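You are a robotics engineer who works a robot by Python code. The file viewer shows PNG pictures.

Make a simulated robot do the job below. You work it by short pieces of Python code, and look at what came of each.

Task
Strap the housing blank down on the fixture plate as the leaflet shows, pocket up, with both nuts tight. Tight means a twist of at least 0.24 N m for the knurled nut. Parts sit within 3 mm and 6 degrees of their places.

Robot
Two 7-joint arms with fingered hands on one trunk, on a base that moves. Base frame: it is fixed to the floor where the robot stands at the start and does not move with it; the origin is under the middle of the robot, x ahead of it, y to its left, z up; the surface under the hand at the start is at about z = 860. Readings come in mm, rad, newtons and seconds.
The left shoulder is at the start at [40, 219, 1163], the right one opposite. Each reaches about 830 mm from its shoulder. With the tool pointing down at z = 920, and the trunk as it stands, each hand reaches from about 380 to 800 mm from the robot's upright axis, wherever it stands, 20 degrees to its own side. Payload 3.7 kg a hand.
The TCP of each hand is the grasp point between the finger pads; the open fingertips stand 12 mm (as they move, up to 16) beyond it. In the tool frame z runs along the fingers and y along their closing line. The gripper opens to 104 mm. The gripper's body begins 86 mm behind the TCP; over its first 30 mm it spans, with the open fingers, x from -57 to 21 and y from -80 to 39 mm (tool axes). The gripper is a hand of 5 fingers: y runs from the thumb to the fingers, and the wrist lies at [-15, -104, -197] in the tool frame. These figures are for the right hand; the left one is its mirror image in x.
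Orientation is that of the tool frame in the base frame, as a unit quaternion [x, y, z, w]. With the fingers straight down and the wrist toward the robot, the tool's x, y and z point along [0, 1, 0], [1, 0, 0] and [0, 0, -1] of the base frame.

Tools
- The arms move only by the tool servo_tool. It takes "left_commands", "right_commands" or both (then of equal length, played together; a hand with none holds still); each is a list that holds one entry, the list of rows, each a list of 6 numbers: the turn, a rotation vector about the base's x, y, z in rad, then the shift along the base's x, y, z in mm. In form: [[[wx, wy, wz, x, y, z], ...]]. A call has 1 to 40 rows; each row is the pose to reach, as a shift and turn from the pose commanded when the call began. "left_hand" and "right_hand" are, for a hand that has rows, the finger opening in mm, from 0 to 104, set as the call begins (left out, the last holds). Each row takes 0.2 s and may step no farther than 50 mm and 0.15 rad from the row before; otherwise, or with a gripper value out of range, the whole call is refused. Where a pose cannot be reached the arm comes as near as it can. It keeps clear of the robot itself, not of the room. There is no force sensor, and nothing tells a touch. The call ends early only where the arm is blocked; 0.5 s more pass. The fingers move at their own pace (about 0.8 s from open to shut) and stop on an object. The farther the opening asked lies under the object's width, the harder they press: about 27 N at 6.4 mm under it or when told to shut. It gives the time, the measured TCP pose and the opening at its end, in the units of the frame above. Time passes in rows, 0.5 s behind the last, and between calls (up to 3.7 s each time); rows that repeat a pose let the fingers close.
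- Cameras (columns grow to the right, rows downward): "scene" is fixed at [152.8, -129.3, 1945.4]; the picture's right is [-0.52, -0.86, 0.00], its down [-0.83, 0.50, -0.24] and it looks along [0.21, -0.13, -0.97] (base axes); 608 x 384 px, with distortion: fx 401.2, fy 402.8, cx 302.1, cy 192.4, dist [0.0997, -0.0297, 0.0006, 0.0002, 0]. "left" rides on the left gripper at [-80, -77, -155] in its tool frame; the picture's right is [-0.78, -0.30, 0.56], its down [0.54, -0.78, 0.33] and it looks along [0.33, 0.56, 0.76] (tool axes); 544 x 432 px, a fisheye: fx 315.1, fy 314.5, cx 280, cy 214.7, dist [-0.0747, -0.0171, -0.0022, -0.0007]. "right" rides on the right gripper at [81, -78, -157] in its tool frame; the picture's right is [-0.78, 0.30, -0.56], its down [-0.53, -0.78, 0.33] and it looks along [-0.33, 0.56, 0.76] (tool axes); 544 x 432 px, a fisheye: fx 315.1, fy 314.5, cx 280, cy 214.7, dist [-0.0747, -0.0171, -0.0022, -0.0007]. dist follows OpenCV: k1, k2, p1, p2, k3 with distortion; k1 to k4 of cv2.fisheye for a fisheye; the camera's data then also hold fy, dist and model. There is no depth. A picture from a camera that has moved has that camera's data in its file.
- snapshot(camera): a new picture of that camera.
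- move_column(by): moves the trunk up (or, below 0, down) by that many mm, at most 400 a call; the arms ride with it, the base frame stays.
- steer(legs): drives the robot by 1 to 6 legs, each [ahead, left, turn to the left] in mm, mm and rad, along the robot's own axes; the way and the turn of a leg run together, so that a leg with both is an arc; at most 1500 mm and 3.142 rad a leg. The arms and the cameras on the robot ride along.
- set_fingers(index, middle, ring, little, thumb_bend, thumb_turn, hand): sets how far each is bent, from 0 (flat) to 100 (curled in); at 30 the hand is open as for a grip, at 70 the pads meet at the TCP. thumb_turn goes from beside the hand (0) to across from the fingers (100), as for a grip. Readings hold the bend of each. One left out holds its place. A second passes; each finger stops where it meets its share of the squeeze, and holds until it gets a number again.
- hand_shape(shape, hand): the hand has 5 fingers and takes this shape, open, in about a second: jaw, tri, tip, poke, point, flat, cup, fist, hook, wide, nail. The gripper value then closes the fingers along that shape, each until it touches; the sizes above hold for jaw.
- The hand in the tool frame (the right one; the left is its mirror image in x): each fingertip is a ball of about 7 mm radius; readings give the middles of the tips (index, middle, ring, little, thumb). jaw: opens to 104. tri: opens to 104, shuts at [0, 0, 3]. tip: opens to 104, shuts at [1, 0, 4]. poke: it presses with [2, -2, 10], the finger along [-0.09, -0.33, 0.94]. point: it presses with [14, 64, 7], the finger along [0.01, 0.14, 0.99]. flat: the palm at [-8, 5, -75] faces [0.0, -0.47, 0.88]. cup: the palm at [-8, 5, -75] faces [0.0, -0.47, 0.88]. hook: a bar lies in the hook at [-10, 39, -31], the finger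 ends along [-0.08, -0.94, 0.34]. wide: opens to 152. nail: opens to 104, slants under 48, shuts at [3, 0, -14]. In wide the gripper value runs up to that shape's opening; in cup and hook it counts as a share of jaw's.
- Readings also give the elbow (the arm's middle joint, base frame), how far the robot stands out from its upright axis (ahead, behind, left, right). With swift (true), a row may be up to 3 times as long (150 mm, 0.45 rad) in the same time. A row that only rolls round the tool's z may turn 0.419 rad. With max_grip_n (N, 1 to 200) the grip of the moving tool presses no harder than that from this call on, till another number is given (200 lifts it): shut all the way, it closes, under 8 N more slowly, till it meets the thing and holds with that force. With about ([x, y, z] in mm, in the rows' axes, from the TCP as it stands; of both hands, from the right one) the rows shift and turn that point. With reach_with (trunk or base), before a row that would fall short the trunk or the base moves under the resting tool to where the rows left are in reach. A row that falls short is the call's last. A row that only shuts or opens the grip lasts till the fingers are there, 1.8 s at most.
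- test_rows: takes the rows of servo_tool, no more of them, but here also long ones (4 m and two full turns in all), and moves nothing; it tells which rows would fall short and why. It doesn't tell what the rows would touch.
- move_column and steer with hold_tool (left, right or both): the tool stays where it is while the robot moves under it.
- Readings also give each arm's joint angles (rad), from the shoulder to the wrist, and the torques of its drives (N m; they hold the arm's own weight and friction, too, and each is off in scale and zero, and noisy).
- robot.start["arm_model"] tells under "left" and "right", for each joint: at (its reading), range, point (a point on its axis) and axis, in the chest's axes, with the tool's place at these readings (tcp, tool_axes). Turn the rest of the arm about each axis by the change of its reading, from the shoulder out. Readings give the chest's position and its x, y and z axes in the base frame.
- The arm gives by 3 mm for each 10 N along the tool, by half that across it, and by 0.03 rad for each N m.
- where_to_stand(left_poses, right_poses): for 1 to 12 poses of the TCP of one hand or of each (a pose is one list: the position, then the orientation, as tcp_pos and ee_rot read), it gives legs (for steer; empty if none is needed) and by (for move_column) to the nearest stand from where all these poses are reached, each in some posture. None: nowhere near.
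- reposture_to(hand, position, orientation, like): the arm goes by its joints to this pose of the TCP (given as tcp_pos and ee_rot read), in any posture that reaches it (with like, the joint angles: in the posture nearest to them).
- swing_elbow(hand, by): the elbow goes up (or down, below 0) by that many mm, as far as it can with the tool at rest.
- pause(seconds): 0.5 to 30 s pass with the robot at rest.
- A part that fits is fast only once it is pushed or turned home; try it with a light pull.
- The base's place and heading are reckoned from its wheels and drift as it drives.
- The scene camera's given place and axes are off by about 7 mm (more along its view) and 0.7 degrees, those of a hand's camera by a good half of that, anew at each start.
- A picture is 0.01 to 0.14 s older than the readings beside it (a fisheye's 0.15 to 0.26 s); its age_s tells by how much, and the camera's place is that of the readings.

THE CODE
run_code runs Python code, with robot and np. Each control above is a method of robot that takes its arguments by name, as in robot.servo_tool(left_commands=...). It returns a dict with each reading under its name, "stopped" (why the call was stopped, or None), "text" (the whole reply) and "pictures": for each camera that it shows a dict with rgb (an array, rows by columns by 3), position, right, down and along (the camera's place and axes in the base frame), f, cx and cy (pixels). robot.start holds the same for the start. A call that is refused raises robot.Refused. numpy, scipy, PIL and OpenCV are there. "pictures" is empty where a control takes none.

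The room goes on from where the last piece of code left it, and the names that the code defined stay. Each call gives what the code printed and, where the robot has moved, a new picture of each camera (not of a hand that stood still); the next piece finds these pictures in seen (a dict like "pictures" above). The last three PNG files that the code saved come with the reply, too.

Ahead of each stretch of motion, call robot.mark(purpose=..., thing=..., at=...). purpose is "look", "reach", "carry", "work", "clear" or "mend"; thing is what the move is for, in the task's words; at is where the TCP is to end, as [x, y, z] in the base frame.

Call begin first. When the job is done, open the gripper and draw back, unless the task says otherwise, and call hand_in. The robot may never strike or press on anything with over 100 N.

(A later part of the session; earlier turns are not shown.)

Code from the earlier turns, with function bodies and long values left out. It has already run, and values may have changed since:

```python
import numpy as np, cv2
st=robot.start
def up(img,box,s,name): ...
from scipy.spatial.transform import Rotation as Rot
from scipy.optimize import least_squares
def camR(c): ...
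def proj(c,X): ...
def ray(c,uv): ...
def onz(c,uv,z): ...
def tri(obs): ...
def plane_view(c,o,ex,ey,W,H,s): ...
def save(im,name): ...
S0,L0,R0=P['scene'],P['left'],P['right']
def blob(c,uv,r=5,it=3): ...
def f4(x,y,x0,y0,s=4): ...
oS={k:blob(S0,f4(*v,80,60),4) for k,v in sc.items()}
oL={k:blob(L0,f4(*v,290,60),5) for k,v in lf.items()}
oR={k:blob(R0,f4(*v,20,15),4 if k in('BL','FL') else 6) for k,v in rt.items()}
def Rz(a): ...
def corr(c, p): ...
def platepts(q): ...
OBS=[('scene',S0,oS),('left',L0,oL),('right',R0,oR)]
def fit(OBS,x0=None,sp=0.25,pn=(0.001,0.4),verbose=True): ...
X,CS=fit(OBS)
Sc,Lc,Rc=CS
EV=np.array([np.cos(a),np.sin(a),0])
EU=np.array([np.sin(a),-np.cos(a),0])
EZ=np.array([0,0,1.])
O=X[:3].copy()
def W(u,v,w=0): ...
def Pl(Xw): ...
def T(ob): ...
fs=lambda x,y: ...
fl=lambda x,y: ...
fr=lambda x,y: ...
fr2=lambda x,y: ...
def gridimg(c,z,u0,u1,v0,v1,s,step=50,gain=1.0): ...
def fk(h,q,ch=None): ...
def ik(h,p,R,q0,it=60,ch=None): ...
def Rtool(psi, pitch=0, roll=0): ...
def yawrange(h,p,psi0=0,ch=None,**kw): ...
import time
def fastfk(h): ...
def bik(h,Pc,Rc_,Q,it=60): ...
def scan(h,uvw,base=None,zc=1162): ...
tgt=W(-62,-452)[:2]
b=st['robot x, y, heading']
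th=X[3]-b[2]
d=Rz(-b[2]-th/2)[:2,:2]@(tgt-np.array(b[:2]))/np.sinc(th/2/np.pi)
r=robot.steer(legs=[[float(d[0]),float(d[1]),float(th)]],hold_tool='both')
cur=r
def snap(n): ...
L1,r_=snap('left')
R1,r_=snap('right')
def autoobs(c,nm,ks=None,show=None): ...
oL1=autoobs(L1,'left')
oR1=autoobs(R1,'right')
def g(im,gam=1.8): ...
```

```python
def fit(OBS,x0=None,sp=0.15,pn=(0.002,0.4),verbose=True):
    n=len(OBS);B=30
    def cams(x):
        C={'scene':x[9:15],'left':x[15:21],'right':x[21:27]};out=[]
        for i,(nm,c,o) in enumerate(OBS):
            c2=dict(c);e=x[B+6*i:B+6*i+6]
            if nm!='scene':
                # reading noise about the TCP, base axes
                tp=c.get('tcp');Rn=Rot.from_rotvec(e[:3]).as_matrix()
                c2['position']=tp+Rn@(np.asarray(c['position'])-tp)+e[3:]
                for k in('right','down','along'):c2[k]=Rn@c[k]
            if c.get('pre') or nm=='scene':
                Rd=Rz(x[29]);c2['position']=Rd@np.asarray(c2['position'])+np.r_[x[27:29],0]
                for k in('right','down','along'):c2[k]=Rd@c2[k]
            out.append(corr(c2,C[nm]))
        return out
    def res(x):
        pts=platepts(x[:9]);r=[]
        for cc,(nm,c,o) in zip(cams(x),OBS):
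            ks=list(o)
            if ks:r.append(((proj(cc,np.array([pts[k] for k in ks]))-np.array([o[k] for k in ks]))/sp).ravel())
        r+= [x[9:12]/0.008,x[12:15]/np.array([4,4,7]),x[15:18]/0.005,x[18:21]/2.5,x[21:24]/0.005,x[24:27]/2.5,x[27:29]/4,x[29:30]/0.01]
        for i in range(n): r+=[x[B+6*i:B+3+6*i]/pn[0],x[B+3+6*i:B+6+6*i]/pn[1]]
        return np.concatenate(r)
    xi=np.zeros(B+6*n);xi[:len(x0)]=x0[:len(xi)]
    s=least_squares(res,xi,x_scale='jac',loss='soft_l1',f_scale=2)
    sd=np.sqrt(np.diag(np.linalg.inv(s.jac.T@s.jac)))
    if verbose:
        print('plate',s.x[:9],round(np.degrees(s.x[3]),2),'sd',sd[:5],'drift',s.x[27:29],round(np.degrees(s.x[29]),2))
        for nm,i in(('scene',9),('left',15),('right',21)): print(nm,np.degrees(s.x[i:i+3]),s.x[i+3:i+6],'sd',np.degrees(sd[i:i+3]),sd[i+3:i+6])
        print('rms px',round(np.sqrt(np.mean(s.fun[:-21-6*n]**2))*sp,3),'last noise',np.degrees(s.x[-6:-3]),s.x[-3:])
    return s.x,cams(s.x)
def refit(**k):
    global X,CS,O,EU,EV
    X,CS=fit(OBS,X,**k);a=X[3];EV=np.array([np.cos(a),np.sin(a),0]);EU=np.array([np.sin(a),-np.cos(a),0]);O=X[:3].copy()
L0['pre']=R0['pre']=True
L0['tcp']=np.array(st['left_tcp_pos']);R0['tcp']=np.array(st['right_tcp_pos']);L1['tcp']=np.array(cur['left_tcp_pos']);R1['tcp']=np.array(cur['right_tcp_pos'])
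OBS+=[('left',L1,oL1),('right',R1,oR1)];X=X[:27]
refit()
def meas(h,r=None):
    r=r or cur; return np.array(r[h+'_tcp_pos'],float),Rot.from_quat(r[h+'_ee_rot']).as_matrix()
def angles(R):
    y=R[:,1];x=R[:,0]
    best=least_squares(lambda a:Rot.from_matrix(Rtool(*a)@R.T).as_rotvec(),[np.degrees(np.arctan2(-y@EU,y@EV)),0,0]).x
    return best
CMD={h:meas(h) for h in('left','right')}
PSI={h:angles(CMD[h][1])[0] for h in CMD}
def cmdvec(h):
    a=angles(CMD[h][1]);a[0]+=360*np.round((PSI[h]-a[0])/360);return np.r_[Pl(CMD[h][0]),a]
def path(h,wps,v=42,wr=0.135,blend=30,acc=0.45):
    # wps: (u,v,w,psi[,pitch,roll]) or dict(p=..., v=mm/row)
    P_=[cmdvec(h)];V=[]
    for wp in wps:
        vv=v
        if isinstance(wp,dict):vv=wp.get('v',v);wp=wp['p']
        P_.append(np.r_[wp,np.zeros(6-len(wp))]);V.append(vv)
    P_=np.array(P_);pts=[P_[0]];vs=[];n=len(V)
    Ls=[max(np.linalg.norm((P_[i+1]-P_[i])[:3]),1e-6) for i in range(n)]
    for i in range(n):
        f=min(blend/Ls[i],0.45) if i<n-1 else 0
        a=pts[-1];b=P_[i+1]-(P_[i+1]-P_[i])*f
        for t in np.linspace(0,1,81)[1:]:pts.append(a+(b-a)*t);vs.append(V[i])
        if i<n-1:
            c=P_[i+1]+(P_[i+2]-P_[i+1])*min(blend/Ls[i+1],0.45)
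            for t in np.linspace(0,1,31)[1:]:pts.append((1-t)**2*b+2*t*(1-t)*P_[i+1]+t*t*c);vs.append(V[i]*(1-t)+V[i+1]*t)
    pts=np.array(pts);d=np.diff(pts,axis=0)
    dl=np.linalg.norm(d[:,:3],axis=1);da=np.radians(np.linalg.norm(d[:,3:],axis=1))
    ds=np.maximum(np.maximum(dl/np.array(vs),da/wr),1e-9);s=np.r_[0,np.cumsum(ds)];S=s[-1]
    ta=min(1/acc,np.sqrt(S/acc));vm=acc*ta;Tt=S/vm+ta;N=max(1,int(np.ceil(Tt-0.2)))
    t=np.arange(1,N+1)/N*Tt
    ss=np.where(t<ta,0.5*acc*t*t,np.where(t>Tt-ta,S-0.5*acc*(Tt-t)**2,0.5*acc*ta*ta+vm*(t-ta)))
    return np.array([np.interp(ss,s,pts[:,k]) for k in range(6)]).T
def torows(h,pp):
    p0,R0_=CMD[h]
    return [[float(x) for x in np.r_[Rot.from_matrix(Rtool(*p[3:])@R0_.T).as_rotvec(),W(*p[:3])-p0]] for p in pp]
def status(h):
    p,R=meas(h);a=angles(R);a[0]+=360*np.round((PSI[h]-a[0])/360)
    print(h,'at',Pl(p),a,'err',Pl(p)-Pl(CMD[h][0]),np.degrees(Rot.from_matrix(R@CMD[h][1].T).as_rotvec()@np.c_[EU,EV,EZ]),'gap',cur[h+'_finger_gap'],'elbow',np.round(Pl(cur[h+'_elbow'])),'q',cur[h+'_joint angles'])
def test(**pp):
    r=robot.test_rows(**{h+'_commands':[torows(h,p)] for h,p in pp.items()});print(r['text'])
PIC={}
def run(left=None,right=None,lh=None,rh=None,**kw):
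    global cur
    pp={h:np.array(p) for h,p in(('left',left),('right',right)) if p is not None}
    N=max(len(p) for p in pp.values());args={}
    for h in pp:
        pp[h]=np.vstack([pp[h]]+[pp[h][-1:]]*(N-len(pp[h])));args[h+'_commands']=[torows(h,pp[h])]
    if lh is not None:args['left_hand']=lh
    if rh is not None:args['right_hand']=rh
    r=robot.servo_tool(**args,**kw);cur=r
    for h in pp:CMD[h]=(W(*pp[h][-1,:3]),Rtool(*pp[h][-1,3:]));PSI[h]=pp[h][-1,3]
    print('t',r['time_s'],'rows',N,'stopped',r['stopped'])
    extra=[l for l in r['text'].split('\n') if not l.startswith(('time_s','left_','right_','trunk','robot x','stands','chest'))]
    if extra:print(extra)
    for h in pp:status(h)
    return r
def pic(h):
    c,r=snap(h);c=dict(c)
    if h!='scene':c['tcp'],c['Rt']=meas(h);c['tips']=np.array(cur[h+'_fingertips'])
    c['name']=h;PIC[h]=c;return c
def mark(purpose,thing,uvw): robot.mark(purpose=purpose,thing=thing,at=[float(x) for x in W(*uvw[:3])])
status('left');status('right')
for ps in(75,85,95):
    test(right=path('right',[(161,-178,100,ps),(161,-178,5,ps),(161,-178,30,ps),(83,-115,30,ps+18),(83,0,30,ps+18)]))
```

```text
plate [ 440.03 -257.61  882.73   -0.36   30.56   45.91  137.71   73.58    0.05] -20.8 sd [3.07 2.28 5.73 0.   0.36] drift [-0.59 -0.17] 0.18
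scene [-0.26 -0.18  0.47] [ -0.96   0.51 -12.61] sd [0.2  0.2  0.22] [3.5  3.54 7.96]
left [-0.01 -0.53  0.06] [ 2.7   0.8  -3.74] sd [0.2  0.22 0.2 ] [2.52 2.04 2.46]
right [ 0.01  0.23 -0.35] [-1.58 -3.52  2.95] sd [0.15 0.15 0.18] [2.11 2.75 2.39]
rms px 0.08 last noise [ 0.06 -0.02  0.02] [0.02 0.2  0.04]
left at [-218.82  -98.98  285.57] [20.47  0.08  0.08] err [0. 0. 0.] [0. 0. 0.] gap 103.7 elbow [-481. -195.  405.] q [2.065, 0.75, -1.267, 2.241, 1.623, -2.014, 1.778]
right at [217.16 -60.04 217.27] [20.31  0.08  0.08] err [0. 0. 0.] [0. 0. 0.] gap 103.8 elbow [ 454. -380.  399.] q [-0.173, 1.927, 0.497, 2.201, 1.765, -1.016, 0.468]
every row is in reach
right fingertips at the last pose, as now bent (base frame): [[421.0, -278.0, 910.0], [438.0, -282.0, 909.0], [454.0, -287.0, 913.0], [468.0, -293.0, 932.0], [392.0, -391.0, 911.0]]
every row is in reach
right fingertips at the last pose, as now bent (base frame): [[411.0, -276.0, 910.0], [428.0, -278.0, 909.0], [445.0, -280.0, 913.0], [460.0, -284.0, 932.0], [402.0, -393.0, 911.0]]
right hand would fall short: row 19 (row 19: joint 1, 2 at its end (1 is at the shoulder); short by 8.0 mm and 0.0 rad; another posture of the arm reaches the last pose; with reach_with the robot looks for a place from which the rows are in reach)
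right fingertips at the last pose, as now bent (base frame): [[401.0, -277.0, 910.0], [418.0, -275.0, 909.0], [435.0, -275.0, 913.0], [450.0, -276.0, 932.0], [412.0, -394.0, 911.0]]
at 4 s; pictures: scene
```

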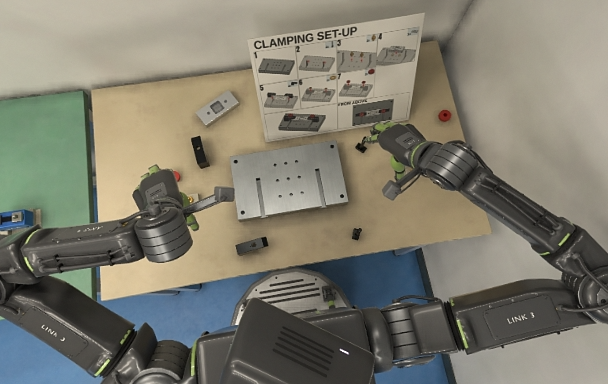

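```python
mark('reach','T-bolt',(161,-178,10))
r=robot.hand_shape(shape='tri',hand='right');cur=r;print(r['right_fingertips'],r['right_bend'],r['right_finger_gap'])
pp=path('right',[(161,-176,95,72)])
test(right=pp)
run(right=pp,rh=44);print(cur['right_fingertips'],cur['right_bend'])
c=pic('right');up(g(c['rgb'],1.3),(0,0,544,432),2,'a.png')
```

```text
[[8.0, 58.1, 2.7], [-8.8, 58.6, 4.4], [-25.3, -6.5, -51.1], [-37.7, -7.5, -55.8], [0.4, -58.2, 2.7]] [31.0, 30.0, 92.0, 93.0, 30.0, 97.0] 102.6
every row is in reach
right fingertips at the last pose, as now bent (base frame): [[247.0, -295.0, 975.0], [261.0, -305.0, 974.0], [232.0, -366.0, 1029.0], [240.0, -375.0, 1034.0], [180.0, -391.0, 976.0]]
t 7.4 rows 9 stopped None
["right joints allow a turn about the tool's z of: [0.0, -3.491]"]
right at [ 161.27 -176.79   94.47] [72.15  0.03 -0.25] err [ 0.27 -0.79 -0.53] [ 0.23 -0.11  0.15] gap 43.4 elbow [ 478. -401.  283.] q [-0.267, 1.567, 0.321, 2.457, 1.874, -1.014, -0.454]
[[9.9, 29.2, 4.6], [-8.9, 29.5, 4.0], [-25.0, -7.0, -54.9], [-35.8, -7.9, -62.3], [0.1, -30.1, 2.6]] [53.0, 53.0, 95.0, 96.0, 53.0, 100.0]
at 7 s; pictures: scene, right, a.png
```

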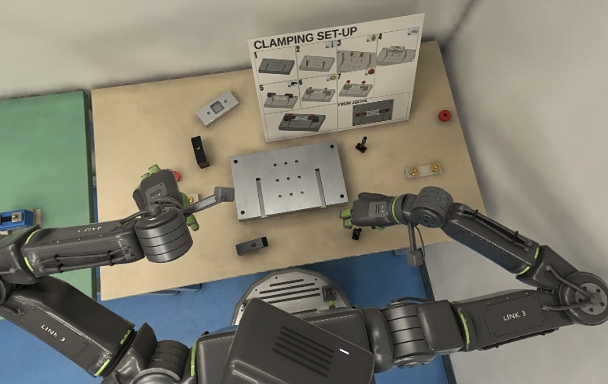

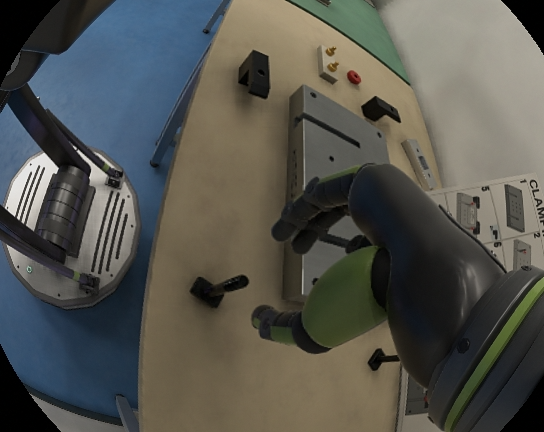

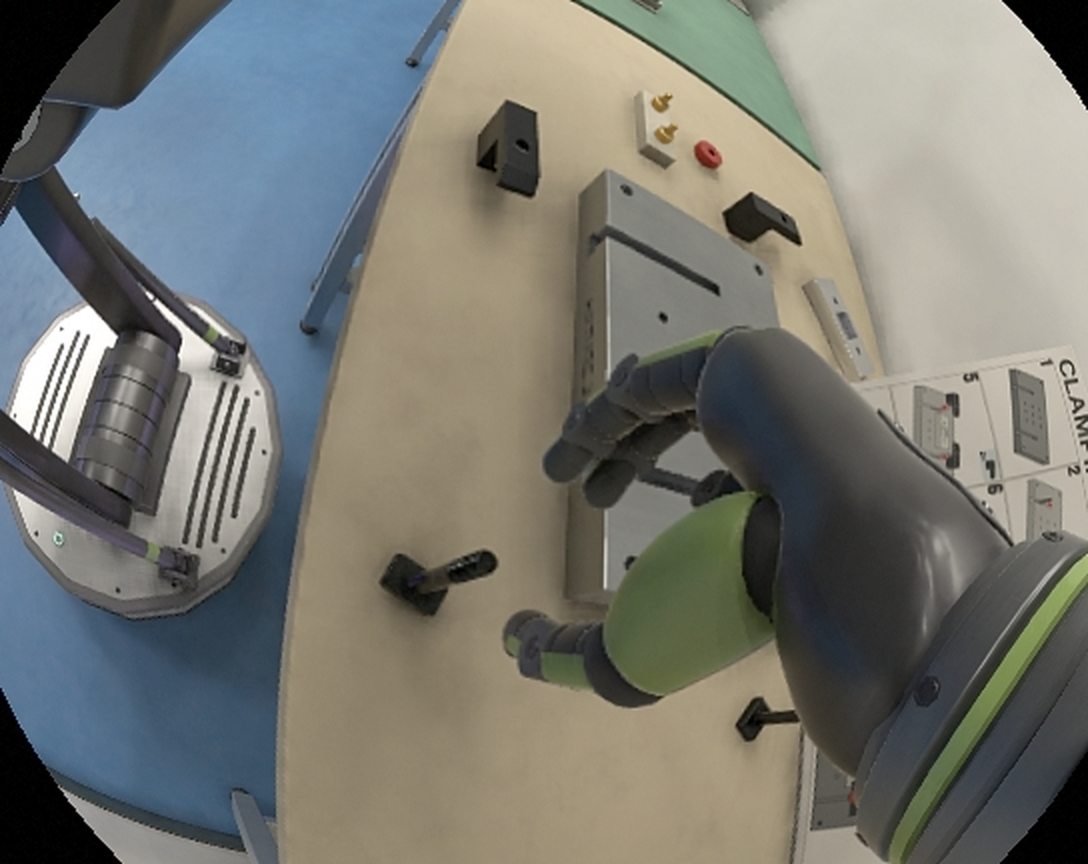

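```python
R2=PIC['right']
def camc(c):
    i={'scene':9,'left':15,'right':21}[c.get('name')]
    for j,(nm,cc,o) in enumerate(OBS):
        if cc is c: return CS[j]
    if c['name']=='scene':
        d=dict(CS[0]);d['rgb']=c['rgb'];return d
    return corr(c,X[i:i+6])
for c_,n_ in((S0,'scene'),(L0,'left'),(R0,'right'),(L1,'left'),(R1,'right')):c_['name']=n_
def zoom(c,ctr,half,s,name=None,lines=(),pts=(),gam=1.5,tick=10):
    if np.size(ctr)==3: ctr=proj(camc(c),W(*ctr))
    hx,hy=(half,half) if np.isscalar(half) else half
    x0,y0=int(round(ctr[0]))-hx,int(round(ctr[1]))-hy
    M=np.array([[s,0,(-x0+.5)*s-.5],[0,s,(-y0+.5)*s-.5]],float)
    im=cv2.warpAffine(g(c['rgb'],gam),M,(2*hx*s,2*hy*s),flags=cv2.INTER_CUBIC)
    f=lambda uv:(np.asarray(uv)@M[:,:2].T+M[:,2])
    cc=camc(c)
    for L_ in lines:
        L_=np.array(L_,float);L_=np.vstack([np.linspace(L_[i],L_[i+1],6) for i in range(len(L_)-1)])
        q=f(proj(cc,O+L_@np.array([EU,EV,EZ])));cv2.polylines(im,[np.round(q*16).astype(np.int32)],False,(0,255,255),1,cv2.LINE_AA,4)
    for p in pts:
        q=f(p if len(p)==2 else proj(cc,W(*p)));cv2.drawMarker(im,(int(round(q[0])),int(round(q[1]))),(255,0,255),0,9,1)
    for x in range(int(np.ceil(x0/tick))*tick,x0+2*hx,tick):
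        q=f([x,y0]);cv2.line(im,(int(q[0]),0),(int(q[0]),8),(255,255,0),1);cv2.putText(im,str(x),(int(q[0])-10,20),0,0.4,(255,255,0),1)
    for y in range(int(np.ceil(y0/tick))*tick,y0+2*hy,tick):
        q=f([x0,y]);cv2.line(im,(0,int(q[1])),(8,int(q[1])),(255,255,0),1);cv2.putText(im,str(y),(10,int(q[1])+4),0,0.4,(255,255,0),1)
    if name:save(im,name);print(name,'x0,y0,s',x0,y0,s)
    return im
def circ(u,v,w,r,n=24): return [(u+r*np.cos(t),v+r*np.sin(t),w) for t in np.linspace(0,2*np.pi,n+1)]
pl=[[(-151.8,-91.3,0),(151.8,-91.3,0),(151.8,91.3,0),(-151.8,91.3,0),(-151.8,-91.3,0)]]
hp=[Pl(p) for p in platepts(X[:9]).values()]
zoom(R2,(345,110),(70,75),8,'a.png',pts=hp);zoom(R2,(265,290),(80,60),8,'b.png',pts=hp);zoom(R2,(305,250),(60,60),9,'c.png',pts=hp)
```

```text
a.png x0,y0,s 275 35 8
b.png x0,y0,s 185 230 8
c.png x0,y0,s 245 190 9
at 7 s; pictures: a.png, b.png, c.png
```

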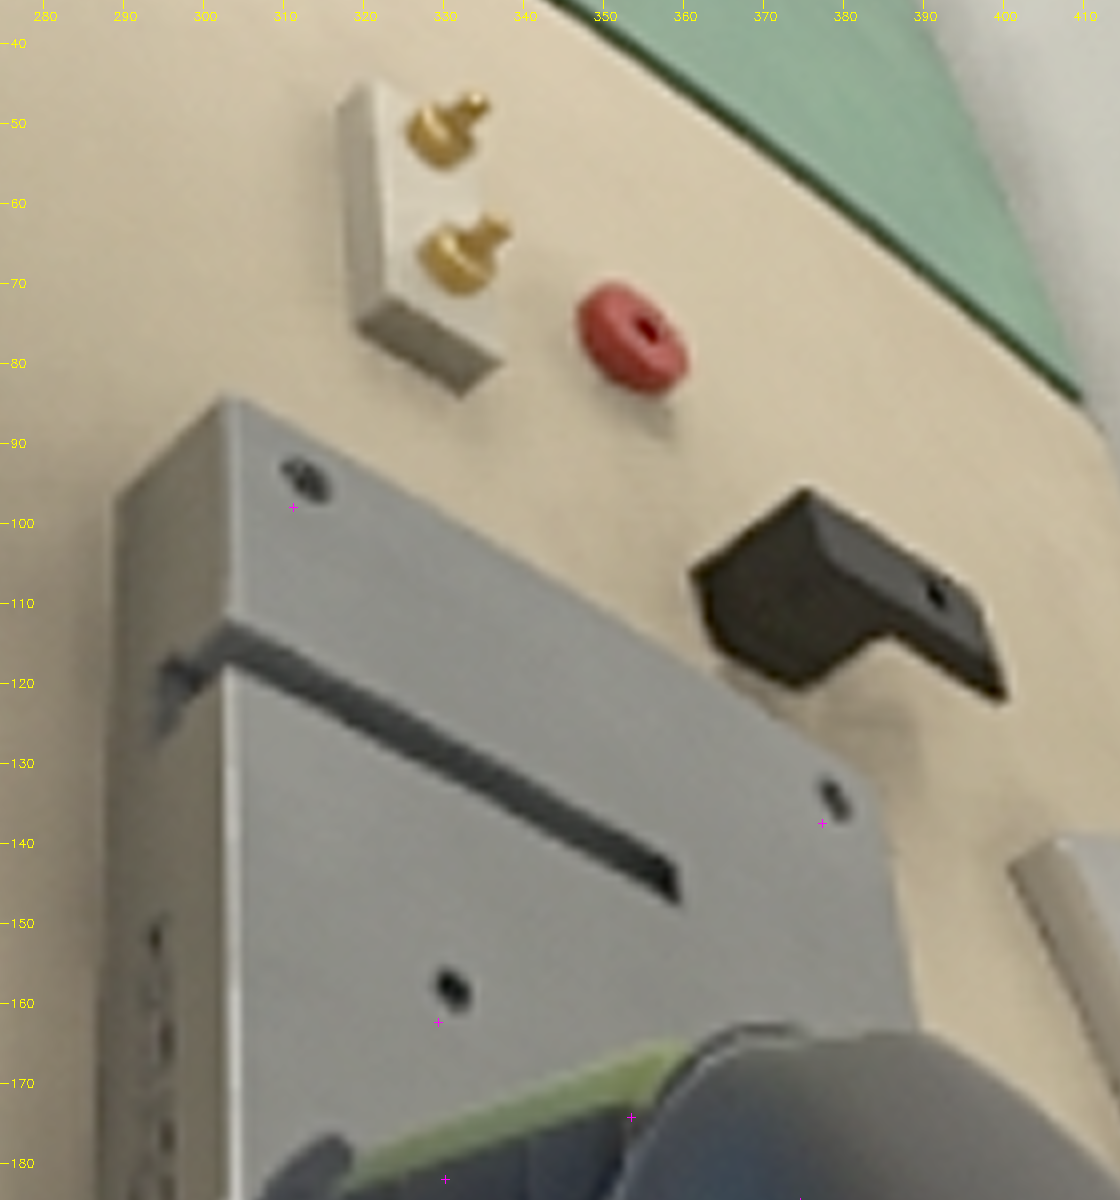

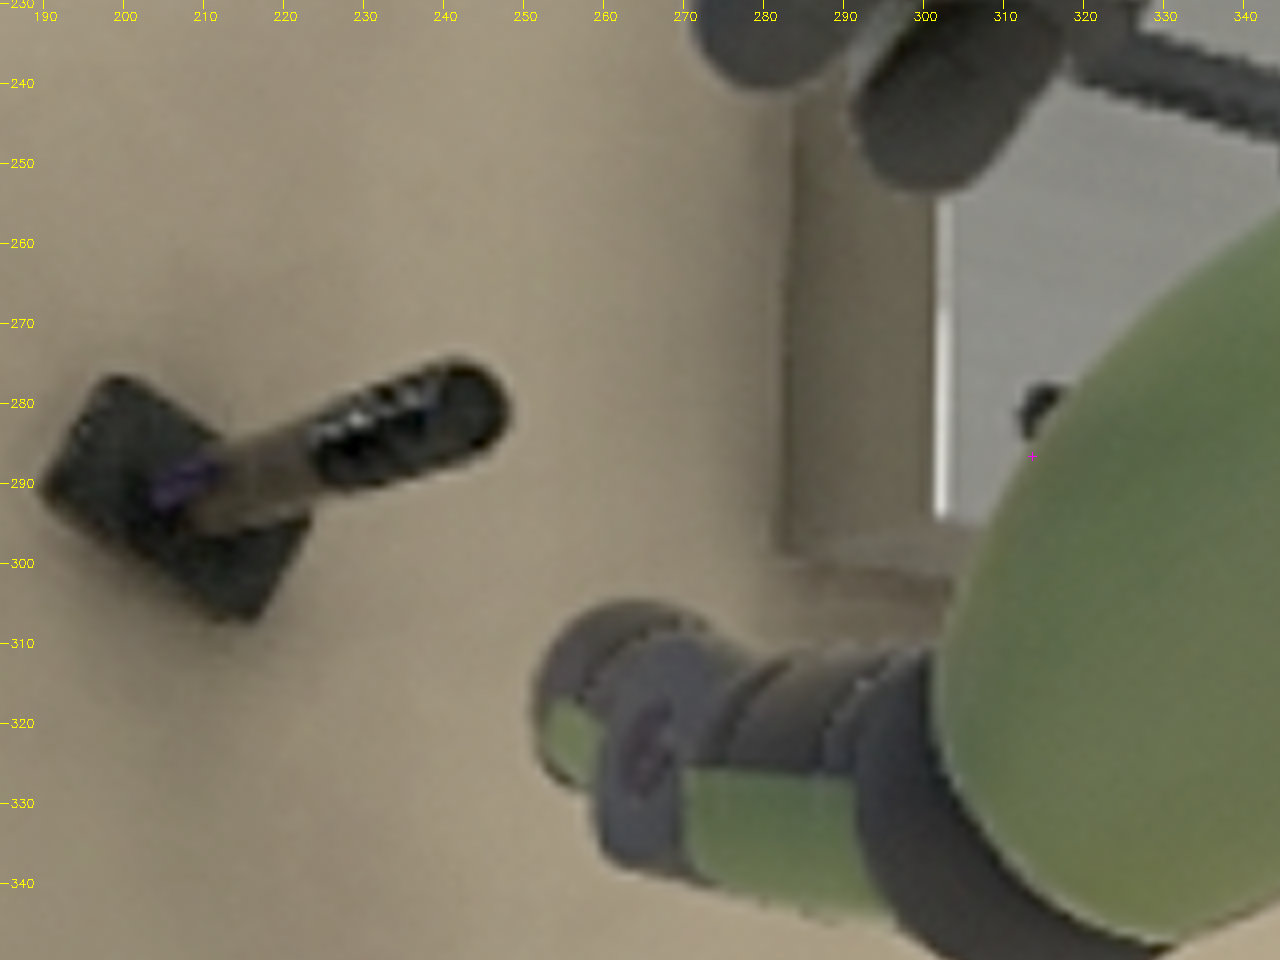

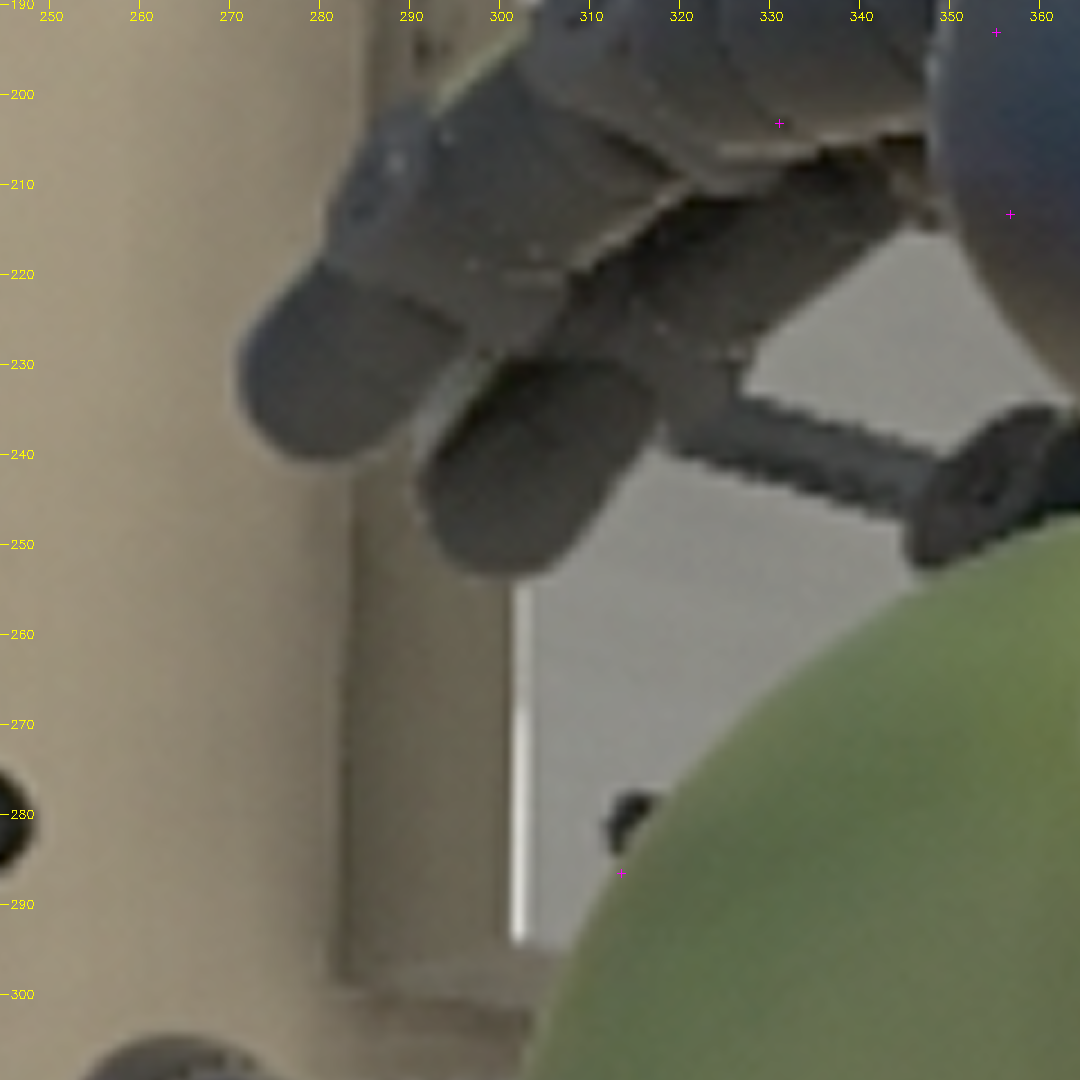

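```python
from scipy.sparse import lil_matrix
# x: 0-8 plate, 9-26 cams, 27-29 drift, 30-31 plate half sizes ; landmarks and per-picture noise kept in dicts
LM={};NZ={};XH=np.array([151.8,91.3])
def allpts(x,xh):
    pts=platepts(x[:9]);a=x[3];ev=np.array([np.cos(a),np.sin(a),0]);eu=np.array([np.sin(a),-np.cos(a),0])
    for k,(su,sv) in dict(cFL=(-1,-1),cFR=(1,-1),cBL=(-1,1),cBR=(1,1)).items():pts[k]=x[:3]+su*xh[0]*eu+sv*xh[1]*ev
    return pts
HOLES=set(platepts(X[:9]))
def camfrom(x,nm,c,e):
    i={'scene':9,'left':15,'right':21}[nm];c2=dict(c)
    if nm!='scene':
        tp=c['tcp'];Rn=Rot.from_rotvec(e[:3]).as_matrix()
        c2['position']=tp+Rn@(np.asarray(c['position'])-tp)+e[3:]
        for k in('right','down','along'):c2[k]=Rn@c[k]
    if c.get('pre') or nm=='scene':
        Rd=Rz(x[29]);c2['position']=Rd@np.asarray(c2['position'])+np.r_[x[27:29],0]
        for k in('right','down','along'):c2[k]=Rd@c2[k]
    return corr(c2,x[i:i+6])
TIPS=[];EXTRA=[]
def refit(pn=(0.002,0.4),verbose=True):
    global X,CS,O,EU,EV,XH
    n=len(OBS);cnt={}
    for nm,c,o in OBS:
        for k in o:
            if k not in HOLES and k[0]!='c':cnt[k]=cnt.get(k,0)+1
    lm=[k for k in cnt if cnt[k]>1]
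    for k in lm:
        if k not in LM:LM[k]=tri([(camc(c),o[k]) for nm,c,o in OBS if k in o])[0]
    B=32+3*len(lm)
    def res(x,sp=False):
        pts=allpts(x,x[30:32]);pts.update({k:x[32+3*j:35+3*j] for j,k in enumerate(lm)});r=[];own=[]
        for i,(nm,c,o) in enumerate(OBS):
            e=x[B+6*i:B+6*i+6];ks=[k for k in o if k in pts];rr=[e[:3]/pn[0],e[3:]/pn[1]]
            if ks:
                sg=np.array([0.2 if k in HOLES else 0.5 for k in ks])[:,None]
                rr.append(((proj(camfrom(x,nm,c,e),np.array([pts[k] for k in ks]))-np.array([o[k] for k in ks]))/sg).ravel())
            r.append(np.concatenate(rr));own+=[i]*len(r[-1])
        for c,p,uv in TIPS:
            i={'left':15,'right':21}[c['name']];r.append((proj(corr(c,x[i:i+6]),c['tcp']+c['Rt']@p)-uv)/1.0)
        for f in EXTRA:r.append(np.atleast_1d(f(x)))
        r+=[x[9:12]/0.008,x[12:15]/np.array([4,4,7]),x[15:18]/0.005,x[18:21]/2.5,x[21:24]/0.005,x[24:27]/2.5,x[27:29]/4,x[29:30]/0.01]
        r=np.concatenate(r)
        if sp:
            S=lil_matrix((len(r),len(x)));S[:,:B]=1
            for j,i in enumerate(own):S[j,B+6*i:B+6*i+6]=1
            return S
        return r
    xi=np.r_[X[:30],XH,np.ravel([LM[k] for k in lm]),np.ravel([NZ.get(i,np.zeros(6)) for i in range(n)])]
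    from scipy.optimize._numdiff import approx_derivative,group_columns
    S=res(xi,True).tocsc();gr=group_columns(S)
    s=least_squares(res,xi,jac=lambda x:approx_derivative(res,x,method='2-point',abs_step=1e-6,sparsity=(S,gr)).toarray(),x_scale='jac',loss='soft_l1',f_scale=2,max_nfev=25)
    sd=np.sqrt(np.diag(np.linalg.inv(s.jac.T@s.jac)));x=s.x
    X=x[:30];XH=x[30:32]
    for j,k in enumerate(lm):LM[k]=x[32+3*j:35+3*j]
    for i in range(n):NZ[i]=x[B+6*i:B+6*i+6]
    CS=[camfrom(x,nm,c,NZ[i]) for i,(nm,c,o) in enumerate(OBS)]
    a=X[3];EV=np.array([np.cos(a),np.sin(a),0]);EU=np.array([np.sin(a),-np.cos(a),0]);O=X[:3].copy()
    if verbose:
        print('plate',x[:9],round(np.degrees(x[3]),2),XH,'sd',sd[:5],'drift',x[27:29],round(np.degrees(x[29]),2))
        for nm,i in(('scene',9),('left',15),('right',21)): print(nm,np.degrees(x[i:i+3]),x[i+3:i+6],'sd',np.degrees(sd[i:i+3]),sd[i+3:i+6])
        pts=allpts(X,XH);pts.update(LM);nm,c,o=OBS[-1]
        print('cost',round(s.cost,1),'last noise',np.degrees(x[-6:-3]),x[-3:],{k:np.round(proj(CS[-1],pts[k])-o[k],1).tolist() for k in o if k in pts})
def zp(x,y,x0,y0,s): return np.array([x0+(x+.5)/s-.5,y0+(y+.5)/s-.5])
oS.update(cBL=f4(600,386,80,60),cFL=f4(634,638,80,60),cFR=f4(1073,566,80,60),cBR=f4(1026,322,80,60),kh1=f4(514,212,80,60),kh2=f4(582,165,80,60),sAh=f4(474,353,80,60),sBh=f4(695,740,80,60),nR=f4(1461,218,80,60))
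oL.update(cBL=f4(505,465,290,60),cFL=f4(579,930,290,60),kh1=f4(349,233,290,60),kh2=f4(437,157,290,60),sAh=f4(296,430,290,60),sBh=f4(678,1119,290,60),nL=f4(160,633,290,60))
oR.update(cBL=f4(410,193,20,15),cFL=f4(44,376,20,15),cFR=f4(445,1066,20,15),cBR=f4(829,747,20,15),kh1=f4(608,81,20,15),kh2=f4(705,127,20,15),sAh=f4(410,62,20,15),nL=f4(240,66,20,15),nR=f4(1232,489,50,220))
oR2={'FL':blob(R2,(312.7,94.6),5),'BL':blob(R2,(378.9,134.6),4),'fl':blob(R2,(331,158),5),'cFL':zp(229,397,275,35,8),'cFR':zp(938,519,185,230,8),'sAh':zp(936,593,275,35,8),'nL':zp(647,328,275,35,8),'sBh':zp(522,146,0,0,2)}
OBS.append(('right',R2,oR2));CS.append(corr(R2,X[21:27]))
TIPS+=[(R2,R2['tips'][0],np.array([280.7,231.2])),(R2,R2['tips'][1],np.array([300.5,244.2]))]
t0=time.time();refit();print(time.time()-t0)
print({k:Pl(v) for k,v in LM.items()})
print([proj(corr(c,X[21:27]),c['tcp']+c['Rt']@p)-uv for c,p,uv in TIPS])
def onv(c,uv,v):
    cc=camc(c);d=ray(cc,uv);p=np.asarray(cc['position']);return Pl(p+d*(v-Pl(p)[1])/(d@EV))
def onw(c,uv,w): return Pl(onz(camc(c),uv,O[2]+w))
for xy in[(228,620),(224,665),(190,662),(172,652),(157,680),(152,748),(178,728),(182,700),(114,505)]:print(xy,onv(R2,zp(*xy,275,35,8),-XH[1]))
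print(onv(R2,zp(780,552,185,230,8),-XH[1]))
print('slot end',onw(R2,zp(676,860,275,35,8),0),onw(R2,zp(683,908,275,35,8),0))
```

```text
plate [ 433.92 -257.1   890.63   -0.36   30.15   45.19  135.75   72.41    0.03] -20.87 [149.62  89.49] sd [1.66 0.98 1.99 0.   0.15] drift [-0.66  0.28] 0.14
scene [-0.11 -0.23  0.47] [ 0.17  0.16 -5.32] sd [0.18 0.18 0.21] [3.36 3.43 3.64]
left [ 0.1  -0.76 -0.05] [ 3.24  1.56 -6.74] sd [0.2  0.23 0.18] [1.91 1.66 1.93]
right [ 0.12  0.42 -0.37] [-1.42 -3.31 -0.23] sd [0.15 0.13 0.16] [0.7  0.72 1.44]
cost 37.5 last noise [-0.14  0.04 -0.03] [ 0.17 -0.15 -0.34] {'FL': [-0.0, 0.4], 'BL': [-0.0, -0.2], 'fl': [-0.0, 0.2], 'cFL': [0.4, -0.6], 'cFR': [0.1, -0.9], 'sAh': [-0.2, -0.2], 'nL': [0.1, -0.0], 'sBh': [-0.0, -0.0]}
1.6298620700836182
{'kh1': array([-194.83,  235.82,  -15.63]), 'kh2': array([-141.85,  264.22,  -14.61]), 'sAh': array([-231.19,  126.39,    6.59]), 'sBh': array([-117.08, -163.47,    5.75]), 'nR': array([476.14, 117.81, -17.16]), 'nL': array([-312.44,   64.86,  -21.66])}
[array([-1.11, -0.47]), array([ 1.17, -0.12])]
(228, 620) [-89.97 -89.49  -1.85]
(224, 665) [-80.11 -89.49  -3.02]
(190, 662) [-87.94 -89.49 -12.7 ]
(172, 652) [-94.37 -89.49 -18.07]
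(157, 680) [-90.75 -89.49 -22.46]
(152, 748) [-75.36 -89.49 -23.5 ]
(178, 728) [-74.74 -89.49 -15.96]
(182, 700) [-80.51 -89.49 -14.91]
(114, 505) [-149.98  -89.49  -38.2 ]
[150.5  -89.49 -35.02]
slot end [-89.06  15.83   0.  ] [-77.56  16.05   0.  ]
at 7 s; pictures: none, as the robot has not moved
```

```python
from scipy.spatial import ConvexHull
from scipy.ndimage import map_coordinates,gaussian_filter
def box(c,sz):return np.array([[c[0]+a*sz[0]/2,c[1]+b*sz[1]/2,c[2]+d*sz[2]/2] for a in(-1,1) for b in(-1,1) for d in(-1,1)])
def cyl(r,z0,z1,r1=None,n=28,c=(0,0)):
    t=np.linspace(0,2*np.pi,n,endpoint=False);r1=r if r1 is None else r1
    return np.r_[np.c_[c[0]+r*np.cos(t),c[1]+r*np.sin(t),np.full(n,z0)],np.c_[c[0]+r1*np.cos(t),c[1]+r1*np.sin(t),np.full(n,z1)]]
def place(parts,u,v,w,yaw=0,tu=0,tv=0):
    R=Rot.from_rotvec(np.radians([tu,tv,0])).as_matrix()@Rz(np.radians(yaw))
    return [O+(p@R.T+[u,v,w])@np.array([EU,EV,EZ]) for p in parts]
def hulls(cc,parts):
    out=[]
    for p in parts:
        q=proj(cc,p);h=ConvexHull(q);out.append((q[h.vertices],h.equations))
    return out
def sdist(H,pts): return np.min([np.max(pts@e[:,:2].T+e[:,2],1) for v,e in H],0)
def chan(c,mode):
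    im=c['rgb'].astype(float)
    if mode=='dark':return im.mean(2)
    if mode=='bright':return -im.mean(2)
    if mode=='red':return (im[...,1]-im[...,0])
    if mode=='redg':return im[...,1]
    if mode=='brass':return im[...,2]-0.75*im[...,0]
    if mode=='blue':return im[...,2]
    if mode=='grey':return im[...,0]-im[...,2]
def edges(c,H,mode,rng,keep=None,thr=4):
    I=gaussian_filter(chan(c,mode),0.5);pts=[];ns=[]
    for v,e in H:
        vv=np.vstack([v,v[:1]]);d=np.diff(vv,axis=0);L=np.linalg.norm(d,axis=1);s=np.r_[0,np.cumsum(L)]
        for t in np.arange(0.3,s[-1],0.8):
            j=min(np.searchsorted(s,t)-1,len(L)-1);pts.append(vv[j]+d[j]*(t-s[j])/L[j]);ns.append([d[j,1]/L[j],-d[j,0]/L[j]])
    pts=np.array(pts);ns=np.array(ns);ok=(sdist(H,pts)>-0.05)&(sdist(H,pts+ns*1.5)>1.2)
    if keep is not None:ok&=keep(pts)
    pts,ns=pts[ok],ns[ok];ts=np.arange(-rng-0.5,rng+0.6,0.1)
    q=pts[:,None]+ts[None,:,None]*ns[:,None];pr=map_coordinates(I,[q[...,1],q[...,0]],order=3,mode='nearest')
    gr=pr[:,10:]-pr[:,:-10];j=gr.argmax(1);tt=ts[5:-5][j];ok=(gr.max(1)>thr)&(j>0)&(j<gr.shape[1]-1)
    return (pts+tt[:,None]*ns)[ok]
def silfit(model,p0,free,views,prior={},rngs=(4,2.5,1.5,1.5),show=None,half=30,s=10,gam=1.5):
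    p=dict(p0);cams=[camc(v[0]) for v in views]
    for rng in rngs:
        E=[edges(v[0],hulls(cc,model(p)),v[1],rng,v[2] if len(v)>2 else None) for v,cc in zip(views,cams)]
        def res(x):
            q=dict(p);q.update(zip(free,x));m=model(q)
            return np.concatenate([sdist(hulls(cc,m),e)/0.6 for cc,e in zip(cams,E) if len(e)]+[[(q[k]-p0[k])/sg] for k,sg in prior.items()])
        so=least_squares(res,[p[k] for k in free],loss='cauchy',f_scale=1,diff_step=None,x_scale=1.0,max_nfev=30)
        p.update(zip(free,so.x))
    sd=np.sqrt(np.diag(np.linalg.pinv(so.jac.T@so.jac)))
    print({k:(round(float(p[k]),2),round(float(e),2)) for k,e in zip(free,sd)},'n',[len(e) for e in E],'med',round(np.median(np.abs(so.fun))*0.6,2))
    if show:
        ims=[]
        for v,cc,e in zip(views,cams,E):
            H=hulls(cc,model(p));al=np.vstack([h[0] for h in H]);ct=np.round((al.min(0)+al.max(0))/2)
            im=zoom(v[0],ct,half,s,gam=gam);f=lambda q:(q-(ct-half)+.5)*s-.5
            for h in H:cv2.polylines(im,[np.round(f(h[0])*16).astype(np.int32)],True,(0,255,255),1,cv2.LINE_AA,4)
            for q in f(e):cv2.circle(im,(int(round(q[0])),int(round(q[1]))),1,(255,0,255),-1)
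            ims.append(im)
        save(np.hstack(ims),show)
    return p
def boltparts(p): return [box((0,0,p['hh']/2),(p['hw'],p['hl'],p['hh'])),cyl(p['rs'],p['hh'],p['H']-p['tl']),cyl(p['rt'],p['H']-p['tl'],p['H']-1),cyl(p['rt'],p['H']-1,p['H'],p['rt']-1)]
def bolt(p): return place(boltparts(p),p['u'],p['v'],p['w'],p['yaw'],p.get('tu',0),p.get('tv',0))
B2=dict(u=159,v=-175,w=-36,yaw=-18,hw=17,hl=28,hh=6,rs=4,rt=5,H=80,tl=22)
print(Pl(tri([(camc(R2),zp(462,402,185,230,8)),(camc(R1),zp(340,360,60,305,14))])[0]),Pl(tri([(camc(R2),zp(180,495,185,230,8)),(camc(R1),zp(385,350,60,305,14))])[0]))
B2=silfit(bolt,B2,['u','v','w','yaw','hw','hl','hh','rs','rt','H','tl'],[(R2,'dark'),(R1,'dark'),(R0,'dark')],prior=dict(hh=3,tl=5,w=3),show='a.png',half=34,s=8)
im=plane_view(camc(R2),W(-83,-XH[1],-18),EU,-EZ,60,50,14);im=g(im,1.3)
for w_ in range(0,-40,-5):cv2.line(im,(0,int((7-w_)*14)),(30,int((7-w_)*14)),(255,255,0));cv2.putText(im,str(w_),(32,int((7-w_)*14)+4),0,0.5,(255,255,0))
for u_ in range(-110,-55,5):cv2.line(im,(int((u_+113)*14),0),(int((u_+113)*14),20),(255,255,0));cv2.putText(im,str(u_),(int((u_+113)*14)-14,34),0,0.5,(255,255,0))
save(im,'b.png')
```

```text
[ 157.31 -175.7    41.67] [ 157.66 -176.01  -31.23]
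{'u': (158.16, 0.06), 'v': (-176.61, 0.09), 'w': (-35.17, 0.58), 'yaw': (-23.91, 0.43), 'hw': (17.91, 0.17), 'hl': (29.38, 0.22), 'hh': (7.49, 0.81), 'rs': (4.43, 0.13), 'rt': (4.81, 0.08), 'H': (79.59, 0.6), 'tl': (24.33, 1.92)} n [211, 87, 87] med 0.19
at 7 s; pictures: a.png, b.png
```

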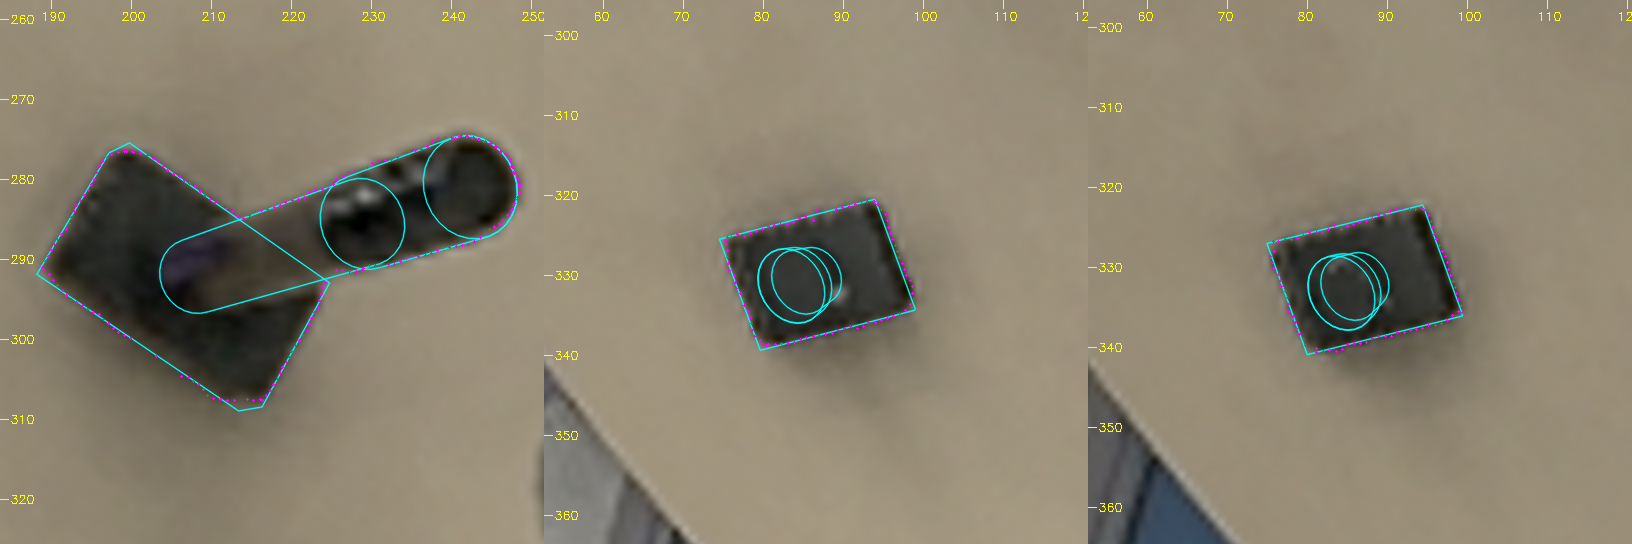

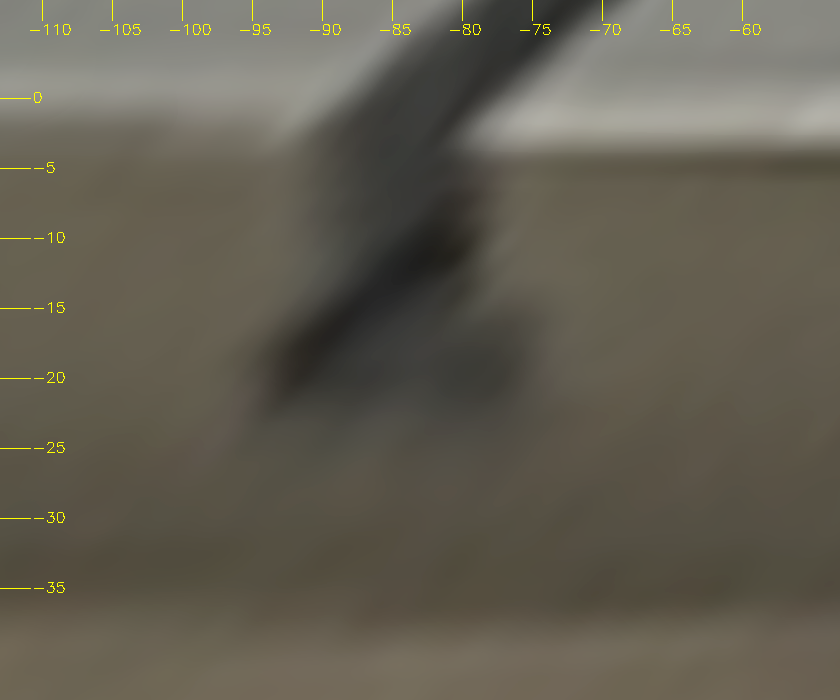

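```python
def actual(c):
    # best estimate of the tool pose for a picture
    for i,(nm,cc,o) in enumerate(OBS):
        if cc is c: e=NZ[i];return c['tcp']+e[3:],Rot.from_rotvec(e[:3]).as_matrix()@c['Rt']
    return c['tcp'],c['Rt']
p,R=actual(R2);print(Pl(p)-Pl(CMD['right'][0]))
pp=path('right',[dict(p=(158,-176,55,72),v=25),dict(p=(158,-176,9.5,72),v=18)])
test(right=pp)
run(right=pp,rh=26);print(cur['right_fingertips'])
R3=pic('right');zoom(R3,(290,230),(110,130),5,'a.png',pts=[Pl(p) for p in allpts(X,XH).values()])
```

```text
[ 0.35 -0.58 -0.87]
every row is in reach
right fingertips at the last pose, as now bent (base frame): [[223.0, -313.0, 896.0], [237.0, -325.0, 897.0], [227.0, -362.0, 956.0], [235.0, -370.0, 963.0], [193.0, -365.0, 898.0]]
t 8.8 rows 6 stopped None
["right joints allow a turn about the tool's z of: [0.175, -2.443]"]
right at [ 158.05 -179.06   10.37] [72.22  0.07 -0.15] err [ 0.05 -3.06  0.87] [ 0.12 -0.11  0.22] gap 23.4 elbow [ 475. -382.  282.] q [-0.438, 1.637, 0.119, 2.456, 1.656, -0.728, -0.503]
[[9.7, 18.6, 3.8], [-9.2, 19.9, 4.7], [-24.9, -6.9, -55.4], [-36.9, -8.2, -61.9], [-0.1, -20.0, 3.2]]
a.png x0,y0,s 180 100 5
at 9 s; pictures: scene, right, a.png
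```

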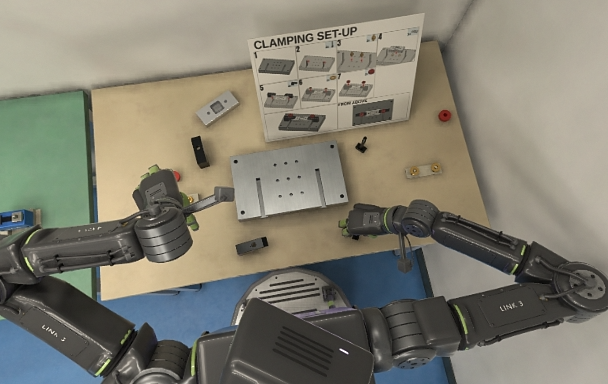

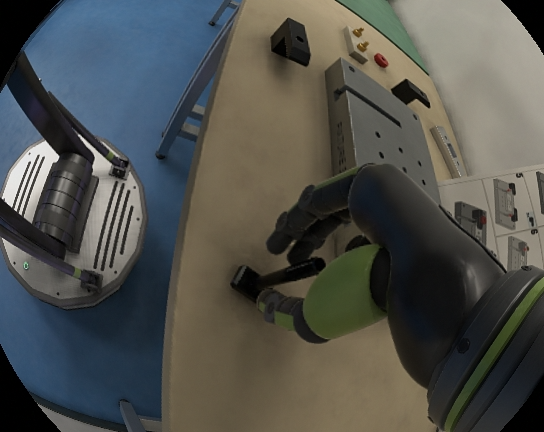

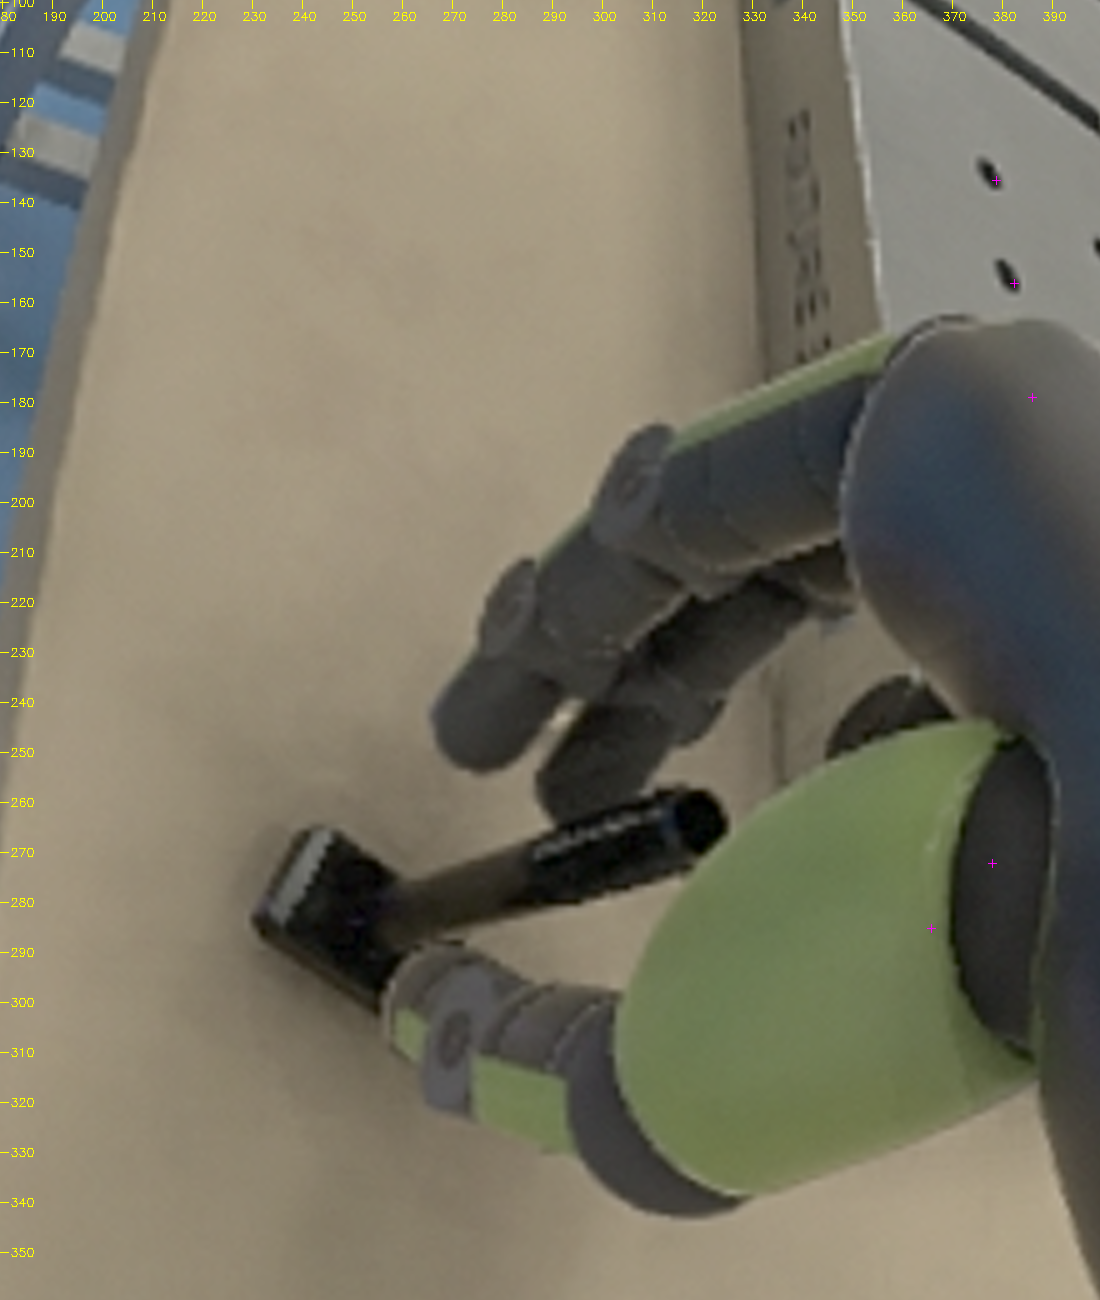

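```python
print(cur['text'])
c2,r2=snap('right');print(r2.keys());print(c2['position'],R3['position'],cur['pictures']['right']['position'],seen['right']['position'],np.abs(c2['rgb'].astype(int)-R3['rgb']).mean())
hp=[Pl(p) for p in allpts(X,XH).values()]
zoom(R3,(365,100),(75,85),7,'a.png',pts=hp+[Pl(v) for v in LM.values()])
```

```text
time_s: 8.8
left_tcp_pos: [425.1, -17.9, 1168.5]
left_ee_rot: [0.709, 0.705, 0.0, -0.001]
left_finger_gap: 103.7
left_shape: jaw
left_bend: [30.0, 30.0, 30.0, 30.0, 30.0, 97.0]
left_fingertips: [[-5.2, 57.7, 2.8], [11.6, 58.1, 4.3], [28.1, 60.1, -0.1], [42.7, 57.1, -19.4], [0.1, -59.2, 1.8]]
left_joint angles: [2.068, 0.749, -1.265, 2.236, 1.625, -2.018, 1.775]
left_joint torques: [7.45, -1.86, 3.69, -2.36, -0.49, -0.31, -0.08]
left_elbow: [423.8, 259.7, 1284.6]
right_tcp_pos: [210.3, -341.0, 901.0]
right_ee_rot: [0.331, 0.944, -0.001, 0.001]
right_finger_gap: 23.4
right_shape: tri
right_bend: [61.0, 60.0, 95.0, 96.0, 62.0, 100.0]
right_fingertips: [[9.7, 18.6, 3.8], [-9.2, 19.9, 4.7], [-24.9, -6.9, -55.4], [-36.9, -8.2, -61.9], [-0.1, -20.0, 3.2]]
right_joint angles: [-0.438, 1.637, 0.119, 2.456, 1.656, -0.728, -0.503]
right_joint torques: [7.4, 7.22, 5.74, 0.78, 0.35, 0.57, -0.05]
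right_elbow: [-92.0, -565.3, 1172.9]
right joints allow a turn about the tool's z of: [0.175, -2.443]
trunk travel left (down, up): [-402.0, 70.0]
robot x, y, heading: [38.7, -41.3, -0.372]
stands out: [424.0, 344.0, 490.0, 605.0]
chest position: [39.7, -41.0, 1162.5]
chest axes: [[0.9317, -0.3633, -0.0009], [0.3633, 0.9317, 0.0007], [0.0005, -0.0009, 1.0]]
dict_keys(['stopped', 'text', 'taken', 'pictures'])
Traceback (most recent call last):
  File "code19", line 3, in <module>
    c2,r2=snap('right');print(r2.keys());print(c2['position'],R3['position'],cur['pictures']['right']['position'],seen['right']['position'],np.abs(c2['rgb'].astype(int)-R3['rgb']).mean())
                                                                             ~~~~~~~~~~~~~~~^^^^^^^^^
KeyError: 'right'
at 9 s; pictures: none, as the robot has not moved
```

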